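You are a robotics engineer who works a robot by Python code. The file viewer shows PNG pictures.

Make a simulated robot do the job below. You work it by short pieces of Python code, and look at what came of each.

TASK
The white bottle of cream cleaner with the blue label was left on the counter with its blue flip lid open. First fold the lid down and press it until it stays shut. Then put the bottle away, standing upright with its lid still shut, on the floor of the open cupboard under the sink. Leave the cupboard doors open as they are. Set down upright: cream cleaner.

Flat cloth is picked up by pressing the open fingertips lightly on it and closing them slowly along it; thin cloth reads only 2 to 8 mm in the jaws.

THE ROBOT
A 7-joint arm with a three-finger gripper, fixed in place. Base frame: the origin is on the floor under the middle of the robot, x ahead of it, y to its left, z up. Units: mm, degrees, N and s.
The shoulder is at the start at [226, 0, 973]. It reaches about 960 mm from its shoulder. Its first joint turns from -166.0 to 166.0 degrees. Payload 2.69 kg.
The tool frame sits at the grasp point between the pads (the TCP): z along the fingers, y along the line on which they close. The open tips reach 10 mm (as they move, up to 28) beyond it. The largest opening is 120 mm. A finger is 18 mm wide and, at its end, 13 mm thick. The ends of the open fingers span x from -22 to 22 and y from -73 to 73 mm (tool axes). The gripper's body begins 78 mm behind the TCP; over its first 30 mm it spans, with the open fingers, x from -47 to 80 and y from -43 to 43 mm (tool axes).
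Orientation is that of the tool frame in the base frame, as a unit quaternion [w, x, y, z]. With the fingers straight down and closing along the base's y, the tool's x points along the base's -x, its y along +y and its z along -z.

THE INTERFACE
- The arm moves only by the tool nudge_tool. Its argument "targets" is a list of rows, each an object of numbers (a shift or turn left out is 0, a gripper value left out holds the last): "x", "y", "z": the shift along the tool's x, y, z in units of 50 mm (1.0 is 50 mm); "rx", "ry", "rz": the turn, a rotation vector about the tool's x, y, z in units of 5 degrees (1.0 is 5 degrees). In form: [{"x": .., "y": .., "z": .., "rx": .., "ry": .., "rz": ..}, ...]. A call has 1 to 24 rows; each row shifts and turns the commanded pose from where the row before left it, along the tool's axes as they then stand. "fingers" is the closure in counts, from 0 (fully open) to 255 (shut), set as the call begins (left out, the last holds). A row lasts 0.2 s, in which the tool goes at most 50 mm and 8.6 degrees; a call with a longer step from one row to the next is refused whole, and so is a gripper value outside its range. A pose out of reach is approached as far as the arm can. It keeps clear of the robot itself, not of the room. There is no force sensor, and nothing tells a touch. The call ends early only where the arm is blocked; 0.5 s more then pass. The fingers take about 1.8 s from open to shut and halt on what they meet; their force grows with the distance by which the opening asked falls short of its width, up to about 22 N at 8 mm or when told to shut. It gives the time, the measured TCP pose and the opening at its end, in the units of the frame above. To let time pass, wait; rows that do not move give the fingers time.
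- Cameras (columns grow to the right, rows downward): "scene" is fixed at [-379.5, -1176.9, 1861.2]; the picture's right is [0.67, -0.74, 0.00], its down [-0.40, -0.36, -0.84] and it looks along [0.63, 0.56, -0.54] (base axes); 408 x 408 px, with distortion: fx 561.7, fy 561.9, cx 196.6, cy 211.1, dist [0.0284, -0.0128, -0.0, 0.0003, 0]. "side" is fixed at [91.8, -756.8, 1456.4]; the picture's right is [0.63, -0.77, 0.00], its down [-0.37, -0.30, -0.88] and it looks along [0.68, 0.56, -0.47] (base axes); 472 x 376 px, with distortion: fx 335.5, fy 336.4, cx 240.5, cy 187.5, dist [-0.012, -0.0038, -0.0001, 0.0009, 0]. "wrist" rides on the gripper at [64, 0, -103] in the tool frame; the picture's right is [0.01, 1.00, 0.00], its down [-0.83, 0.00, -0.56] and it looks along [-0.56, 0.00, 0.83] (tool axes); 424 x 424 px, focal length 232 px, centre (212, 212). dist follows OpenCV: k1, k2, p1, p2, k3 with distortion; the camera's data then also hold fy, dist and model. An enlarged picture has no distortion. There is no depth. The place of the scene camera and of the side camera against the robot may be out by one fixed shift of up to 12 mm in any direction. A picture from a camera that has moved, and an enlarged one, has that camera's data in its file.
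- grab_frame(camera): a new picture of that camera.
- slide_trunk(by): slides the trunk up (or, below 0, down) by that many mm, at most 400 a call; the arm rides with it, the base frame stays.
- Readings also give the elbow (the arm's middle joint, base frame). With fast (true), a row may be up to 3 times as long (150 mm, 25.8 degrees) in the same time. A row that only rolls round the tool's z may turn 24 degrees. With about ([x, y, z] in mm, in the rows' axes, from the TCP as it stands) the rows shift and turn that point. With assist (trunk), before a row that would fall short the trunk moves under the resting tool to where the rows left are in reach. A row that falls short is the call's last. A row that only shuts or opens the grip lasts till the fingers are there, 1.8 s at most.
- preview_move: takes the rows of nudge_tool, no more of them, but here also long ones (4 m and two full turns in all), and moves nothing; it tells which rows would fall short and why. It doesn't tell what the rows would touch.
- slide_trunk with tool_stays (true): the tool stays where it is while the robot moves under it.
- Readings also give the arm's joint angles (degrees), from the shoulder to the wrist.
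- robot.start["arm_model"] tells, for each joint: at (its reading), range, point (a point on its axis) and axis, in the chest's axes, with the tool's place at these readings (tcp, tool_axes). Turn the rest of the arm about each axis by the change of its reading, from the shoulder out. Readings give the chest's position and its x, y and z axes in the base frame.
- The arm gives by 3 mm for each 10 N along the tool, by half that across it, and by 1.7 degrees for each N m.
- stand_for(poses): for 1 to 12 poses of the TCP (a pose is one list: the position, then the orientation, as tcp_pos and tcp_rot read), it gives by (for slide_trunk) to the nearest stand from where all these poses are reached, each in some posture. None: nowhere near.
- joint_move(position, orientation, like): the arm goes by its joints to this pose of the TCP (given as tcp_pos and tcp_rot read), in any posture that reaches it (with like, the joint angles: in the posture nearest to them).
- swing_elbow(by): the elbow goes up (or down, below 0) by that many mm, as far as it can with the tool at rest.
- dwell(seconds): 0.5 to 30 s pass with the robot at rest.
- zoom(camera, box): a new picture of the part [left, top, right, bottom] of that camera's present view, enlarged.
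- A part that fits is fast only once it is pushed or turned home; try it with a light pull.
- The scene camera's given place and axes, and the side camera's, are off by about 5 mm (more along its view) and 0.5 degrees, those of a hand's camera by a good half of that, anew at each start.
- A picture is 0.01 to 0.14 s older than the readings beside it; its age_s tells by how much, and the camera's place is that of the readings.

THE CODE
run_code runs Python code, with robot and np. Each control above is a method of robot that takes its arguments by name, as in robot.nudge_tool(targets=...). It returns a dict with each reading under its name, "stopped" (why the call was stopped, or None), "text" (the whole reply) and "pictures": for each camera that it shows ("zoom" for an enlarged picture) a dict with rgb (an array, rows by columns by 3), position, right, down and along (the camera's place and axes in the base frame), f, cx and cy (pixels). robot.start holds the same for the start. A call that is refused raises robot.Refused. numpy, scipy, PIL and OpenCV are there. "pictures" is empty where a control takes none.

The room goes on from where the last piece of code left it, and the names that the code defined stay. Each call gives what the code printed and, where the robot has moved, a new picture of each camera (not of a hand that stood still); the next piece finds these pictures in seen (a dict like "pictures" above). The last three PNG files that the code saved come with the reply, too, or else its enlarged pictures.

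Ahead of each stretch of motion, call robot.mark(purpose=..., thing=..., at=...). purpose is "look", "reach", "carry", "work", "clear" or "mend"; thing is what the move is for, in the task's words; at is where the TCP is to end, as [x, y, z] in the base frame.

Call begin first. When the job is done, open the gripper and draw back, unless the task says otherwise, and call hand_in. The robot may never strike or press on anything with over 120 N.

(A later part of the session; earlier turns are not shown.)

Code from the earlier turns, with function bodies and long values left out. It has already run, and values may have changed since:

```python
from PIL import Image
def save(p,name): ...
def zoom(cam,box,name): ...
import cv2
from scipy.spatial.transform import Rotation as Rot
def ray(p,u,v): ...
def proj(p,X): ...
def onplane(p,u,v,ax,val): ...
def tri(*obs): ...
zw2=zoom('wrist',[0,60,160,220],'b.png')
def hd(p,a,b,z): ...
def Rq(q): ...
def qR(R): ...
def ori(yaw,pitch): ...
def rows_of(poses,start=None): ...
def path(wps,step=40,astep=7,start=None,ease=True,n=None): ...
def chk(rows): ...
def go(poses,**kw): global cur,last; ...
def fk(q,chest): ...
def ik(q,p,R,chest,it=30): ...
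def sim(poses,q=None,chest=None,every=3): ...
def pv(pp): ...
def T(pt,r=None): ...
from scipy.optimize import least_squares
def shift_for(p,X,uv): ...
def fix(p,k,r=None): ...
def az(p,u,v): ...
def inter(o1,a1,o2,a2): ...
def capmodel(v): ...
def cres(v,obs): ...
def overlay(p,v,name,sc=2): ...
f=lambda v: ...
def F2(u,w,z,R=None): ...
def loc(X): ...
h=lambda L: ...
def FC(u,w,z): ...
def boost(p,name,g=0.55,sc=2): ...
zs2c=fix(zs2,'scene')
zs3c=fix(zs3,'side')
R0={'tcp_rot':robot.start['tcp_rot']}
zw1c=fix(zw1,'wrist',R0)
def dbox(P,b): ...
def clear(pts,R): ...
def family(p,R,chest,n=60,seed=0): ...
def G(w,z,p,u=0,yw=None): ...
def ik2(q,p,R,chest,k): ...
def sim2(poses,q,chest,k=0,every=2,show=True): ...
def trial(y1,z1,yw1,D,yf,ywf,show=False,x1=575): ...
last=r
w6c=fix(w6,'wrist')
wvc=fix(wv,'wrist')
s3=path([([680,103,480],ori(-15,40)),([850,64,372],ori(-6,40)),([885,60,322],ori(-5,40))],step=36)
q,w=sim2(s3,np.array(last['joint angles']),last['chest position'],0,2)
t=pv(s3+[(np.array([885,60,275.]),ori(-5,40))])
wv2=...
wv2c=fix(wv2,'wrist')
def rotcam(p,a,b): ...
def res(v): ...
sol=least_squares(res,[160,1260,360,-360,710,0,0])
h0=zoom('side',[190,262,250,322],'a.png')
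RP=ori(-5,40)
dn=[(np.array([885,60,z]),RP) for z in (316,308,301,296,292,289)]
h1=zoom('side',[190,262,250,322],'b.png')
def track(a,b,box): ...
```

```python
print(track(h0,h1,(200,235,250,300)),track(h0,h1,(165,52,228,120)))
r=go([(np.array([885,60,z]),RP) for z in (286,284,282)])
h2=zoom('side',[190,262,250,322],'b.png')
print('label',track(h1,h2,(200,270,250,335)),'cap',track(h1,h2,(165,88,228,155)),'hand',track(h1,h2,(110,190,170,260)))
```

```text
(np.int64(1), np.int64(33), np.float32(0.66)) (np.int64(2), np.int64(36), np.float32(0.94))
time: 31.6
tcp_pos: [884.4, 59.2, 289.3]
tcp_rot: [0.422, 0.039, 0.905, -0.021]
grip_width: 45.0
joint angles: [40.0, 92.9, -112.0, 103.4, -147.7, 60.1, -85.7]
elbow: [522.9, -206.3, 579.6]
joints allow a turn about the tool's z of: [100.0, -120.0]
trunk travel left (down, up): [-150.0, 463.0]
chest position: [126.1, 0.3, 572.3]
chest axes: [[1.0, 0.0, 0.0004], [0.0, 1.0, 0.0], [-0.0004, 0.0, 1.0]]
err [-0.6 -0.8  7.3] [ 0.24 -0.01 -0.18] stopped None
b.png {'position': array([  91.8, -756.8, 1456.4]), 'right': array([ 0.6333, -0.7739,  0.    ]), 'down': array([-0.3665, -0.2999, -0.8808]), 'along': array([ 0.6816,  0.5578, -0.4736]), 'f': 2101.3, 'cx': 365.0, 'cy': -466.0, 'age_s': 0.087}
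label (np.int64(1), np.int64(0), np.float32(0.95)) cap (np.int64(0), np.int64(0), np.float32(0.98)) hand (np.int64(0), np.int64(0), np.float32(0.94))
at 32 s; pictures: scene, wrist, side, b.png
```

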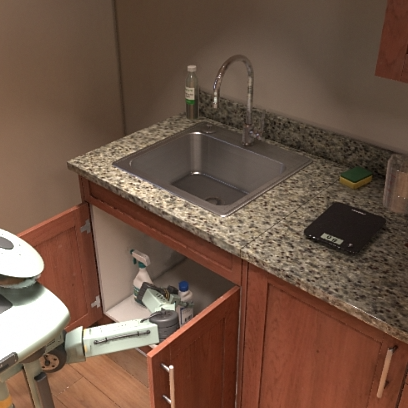

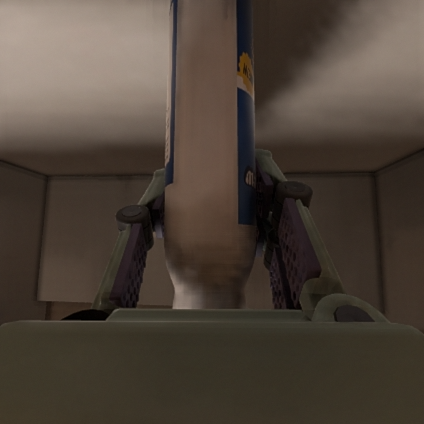

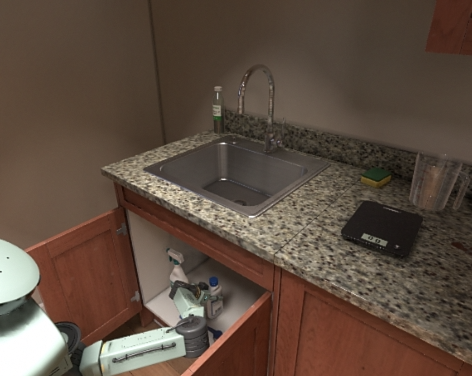

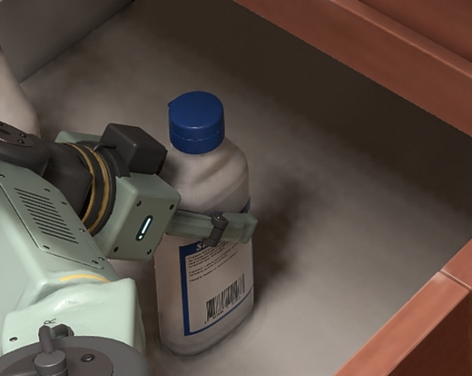

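```python
robot.mark(purpose='clear',thing='cream cleaner',at=[660,105,480])
r=go([(np.array([885,60,287.]),RP)]+[(np.array([885,60,287.]),RP)]*3,fingers=30)
h3=zoom('side',[190,262,250,322],'b.png')
print('label',track(h2,h3,(200,270,250,335)),'cap',track(h2,h3,(165,88,228,155)))
out=path([([815,66,335],ori(-5,40)),([740,85,410],ori(-9,40)),([660,105,480],ori(-15,40))],step=34)
q,w=sim2(out,np.array(last['joint angles']),last['chest position'],0,3); print(w,chk(rows_of(out)),pv(out))
```

```text
time: 33.4
tcp_pos: [884.2, 59.3, 288.8]
tcp_rot: [0.421, 0.04, 0.906, -0.02]
grip_width: 106.3
joint angles: [40.1, 93.0, -111.9, 103.5, -147.5, 59.9, -85.7]
elbow: [517.9, -208.4, 576.3]
joints allow a turn about the tool's z of: [100.0, -120.0]
trunk travel left (down, up): [-150.0, 463.0]
chest position: [126.2, 0.3, 572.1]
chest axes: [[1.0, 0.0, 0.0], [0.0, 1.0, 0.0], [0.0, 0.0, 1.0]]
err [-0.8 -0.7  1.8] [ 0.19  0.15 -0.03] stopped None
b.png {'position': array([  91.8, -756.8, 1456.4]), 'right': array([ 0.6333, -0.7739,  0.    ]), 'down': array([-0.3665, -0.2999, -0.8808]), 'along': array([ 0.6816,  0.5578, -0.4736]), 'f': 2101.3, 'cx': 365.0, 'cy': -466.0, 'age_s': 0.104}
label (np.int64(0), np.int64(1), np.float32(0.88)) cap (np.int64(1), np.int64(1), np.float32(0.91))
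  0 [875.  60. 293.] [  41.   93. -112.  105. -148.   61.  -85.] e 0 elb [ 520. -210.  580.] (78, 'elbow', 'doorR')
  3 [803.  68. 346.] [  46.   99. -107.  122. -145.   70.  -81.] e 0 elb [ 500. -232.  617.] (56, 'elbow', 'doorR')
  6 [735.  86. 415.] [  46.  105.  -98.  133. -134.   83.  -75.] e 0 elb [ 493. -228.  660.] (60, 'elbow', 'doorR')
  9 [669. 103. 473.] [  44.  110.  -86.  140. -121.   97.  -67.] e 0 elb [ 496. -207.  695.] (81, 'elbow', 'doorR')
  10 [660. 105. 480.] [  43.  110.  -85.  141. -119.   98.  -66.] e 0 elb [ 497. -204.  699.] (84, 'elbow', 'doorR')
(55, 'elbow', 'doorR') (11, np.float64(33.0), np.float64(1.8)) every row is in reach
at 33 s; pictures: scene, wrist, side, b.png
```

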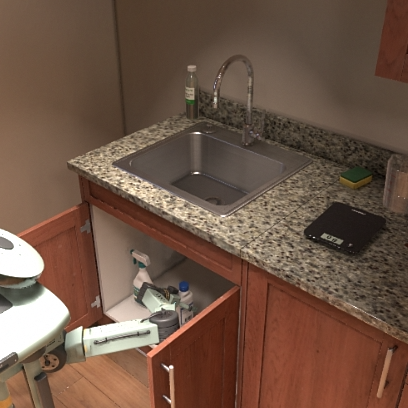

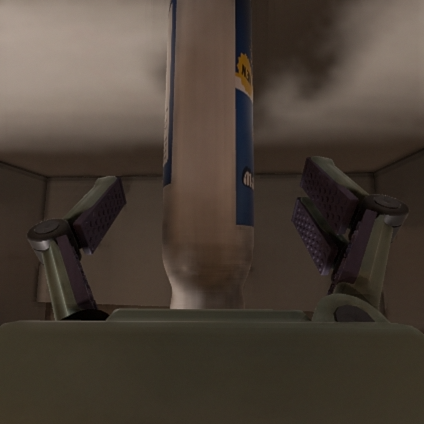

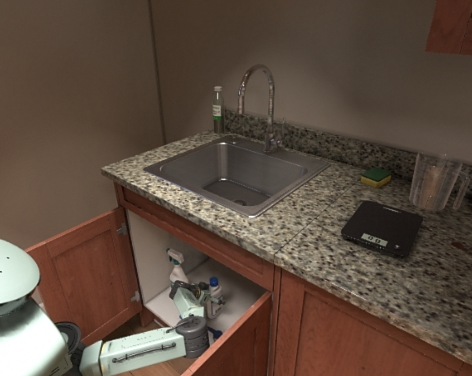

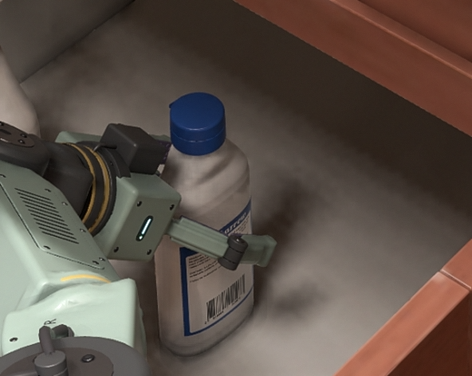

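```python
r=go(out,fingers=0)
wv3=robot.grab_frame(camera='wrist')['pictures']['wrist']
c=proj(wv3,[888,60,370])[0]; print(c)
l,t=int(c[0]-36),int(max(c[1]-36,0))
e1=zoom('wrist',[l,t,l+72,t+72],'a.png'); boost(e1,'a.png',0.55)
e2=zoom('side',[150,240,270,360],'b.png')
e3=zoom('scene',[165,272,215,330],'c.png'); boost(e3,'c.png',0.7)
```

```text
time: 35.9
tcp_pos: [656.4, 100.8, 484.9]
tcp_rot: [0.419, 0.117, 0.899, -0.053]
grip_width: 120.1
joint angles: [44.1, 111.0, -84.1, 141.7, -118.3, 97.4, -66.1]
elbow: [492.0, -209.2, 704.2]
joints allow a turn about the tool's z of: [250.0, -110.0]
trunk travel left (down, up): [-150.0, 463.0]
chest position: [126.9, -0.1, 572.7]
chest axes: [[1.0, 0.0, 0.0], [0.0, 1.0, 0.0], [0.0, 0.0, 1.0]]
err [-3.6 -4.2  4.9] [-0.29  0.04 -0.04] stopped None
[223.26726861 153.34457865]
a.png {'position': array([542.2, 131.6, 501.6]), 'right': array([2.519e-01, 9.678e-01, 4.000e-04]), 'down': array([ 0.1052, -0.0278,  0.9941]), 'along': array([ 0.962 , -0.2503, -0.1088]), 'f': 1363.0, 'cx': 147.2, 'cy': 559.4, 'age_s': 0.044}
b.png {'position': array([  91.8, -756.8, 1456.4]), 'right': array([ 0.6333, -0.7739,  0.    ]), 'down': array([-0.3665, -0.2999, -0.8808]), 'along': array([ 0.6816,  0.5578, -0.4736]), 'f': 1047.0, 'cx': 332.0, 'cy': -163.5, 'age_s': 0.121}
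c.png {'position': array([ -379.5, -1176.9,  1861.2]), 'right': array([ 0.6681, -0.7441,  0.    ]), 'down': array([-0.4   , -0.3591, -0.8433]), 'along': array([ 0.6274,  0.5634, -0.5375]), 'f': 3964.5, 'cx': 250.5, 'cy': -429.8, 'age_s': 0.076}
at 36 s; pictures: scene, wrist, side, a.png, b.png, c.png
```

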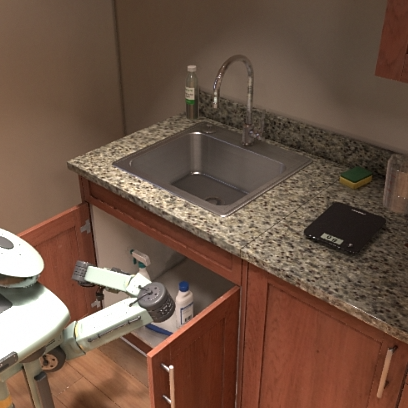

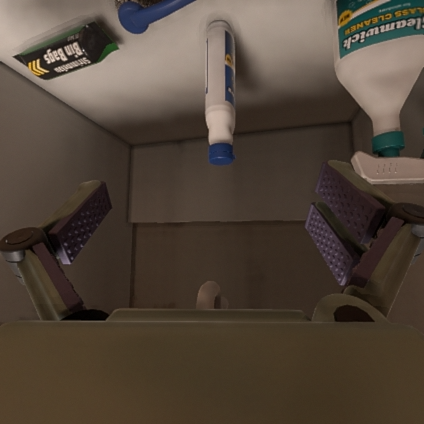

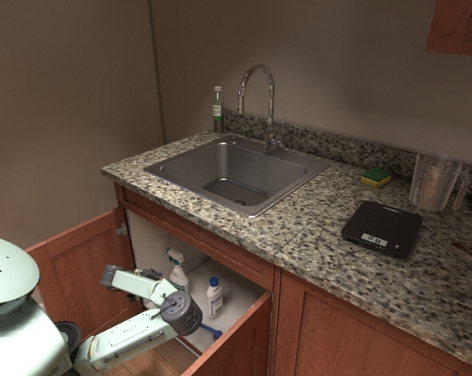

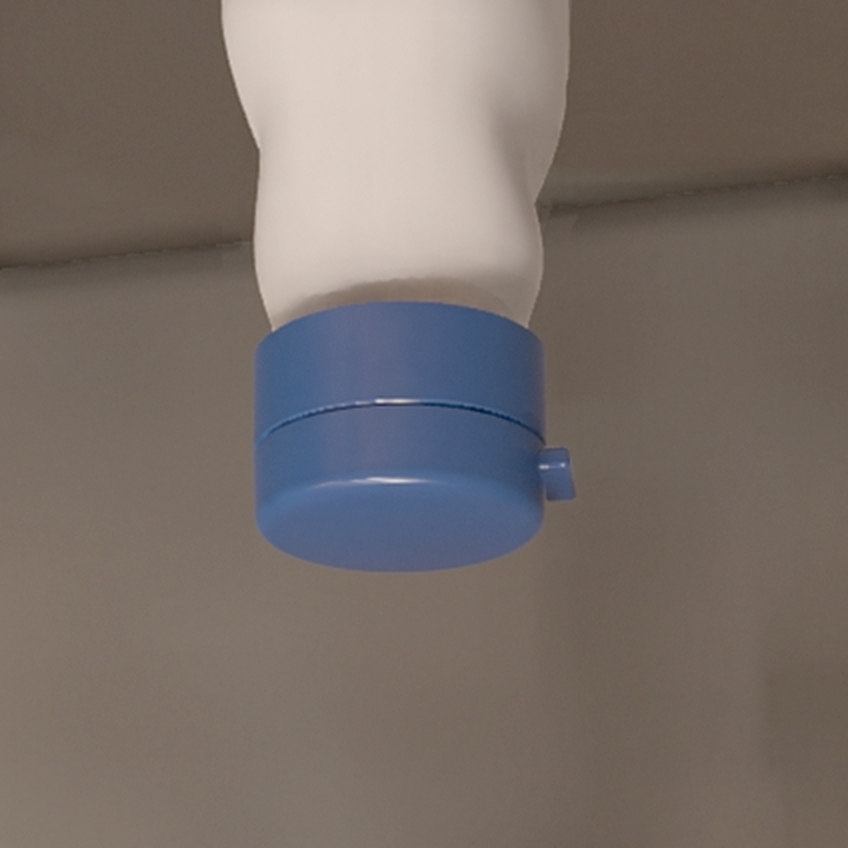

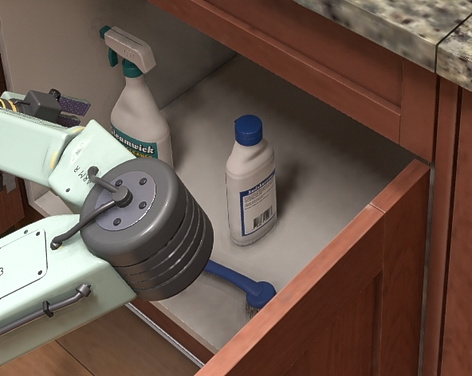

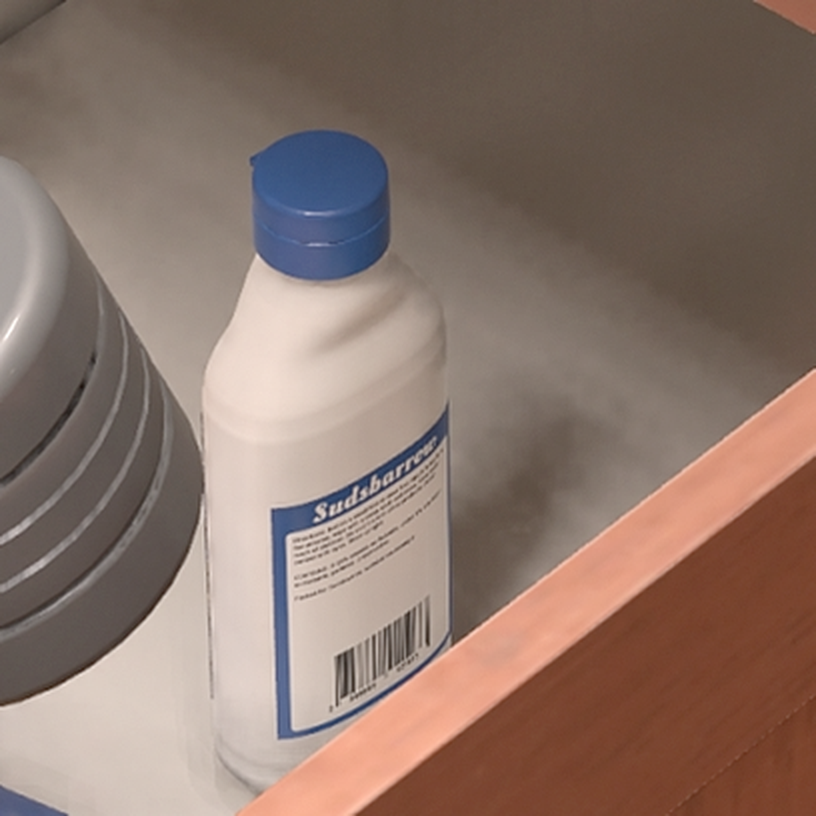

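Request:
hand_in()

```text
Handed in.
```

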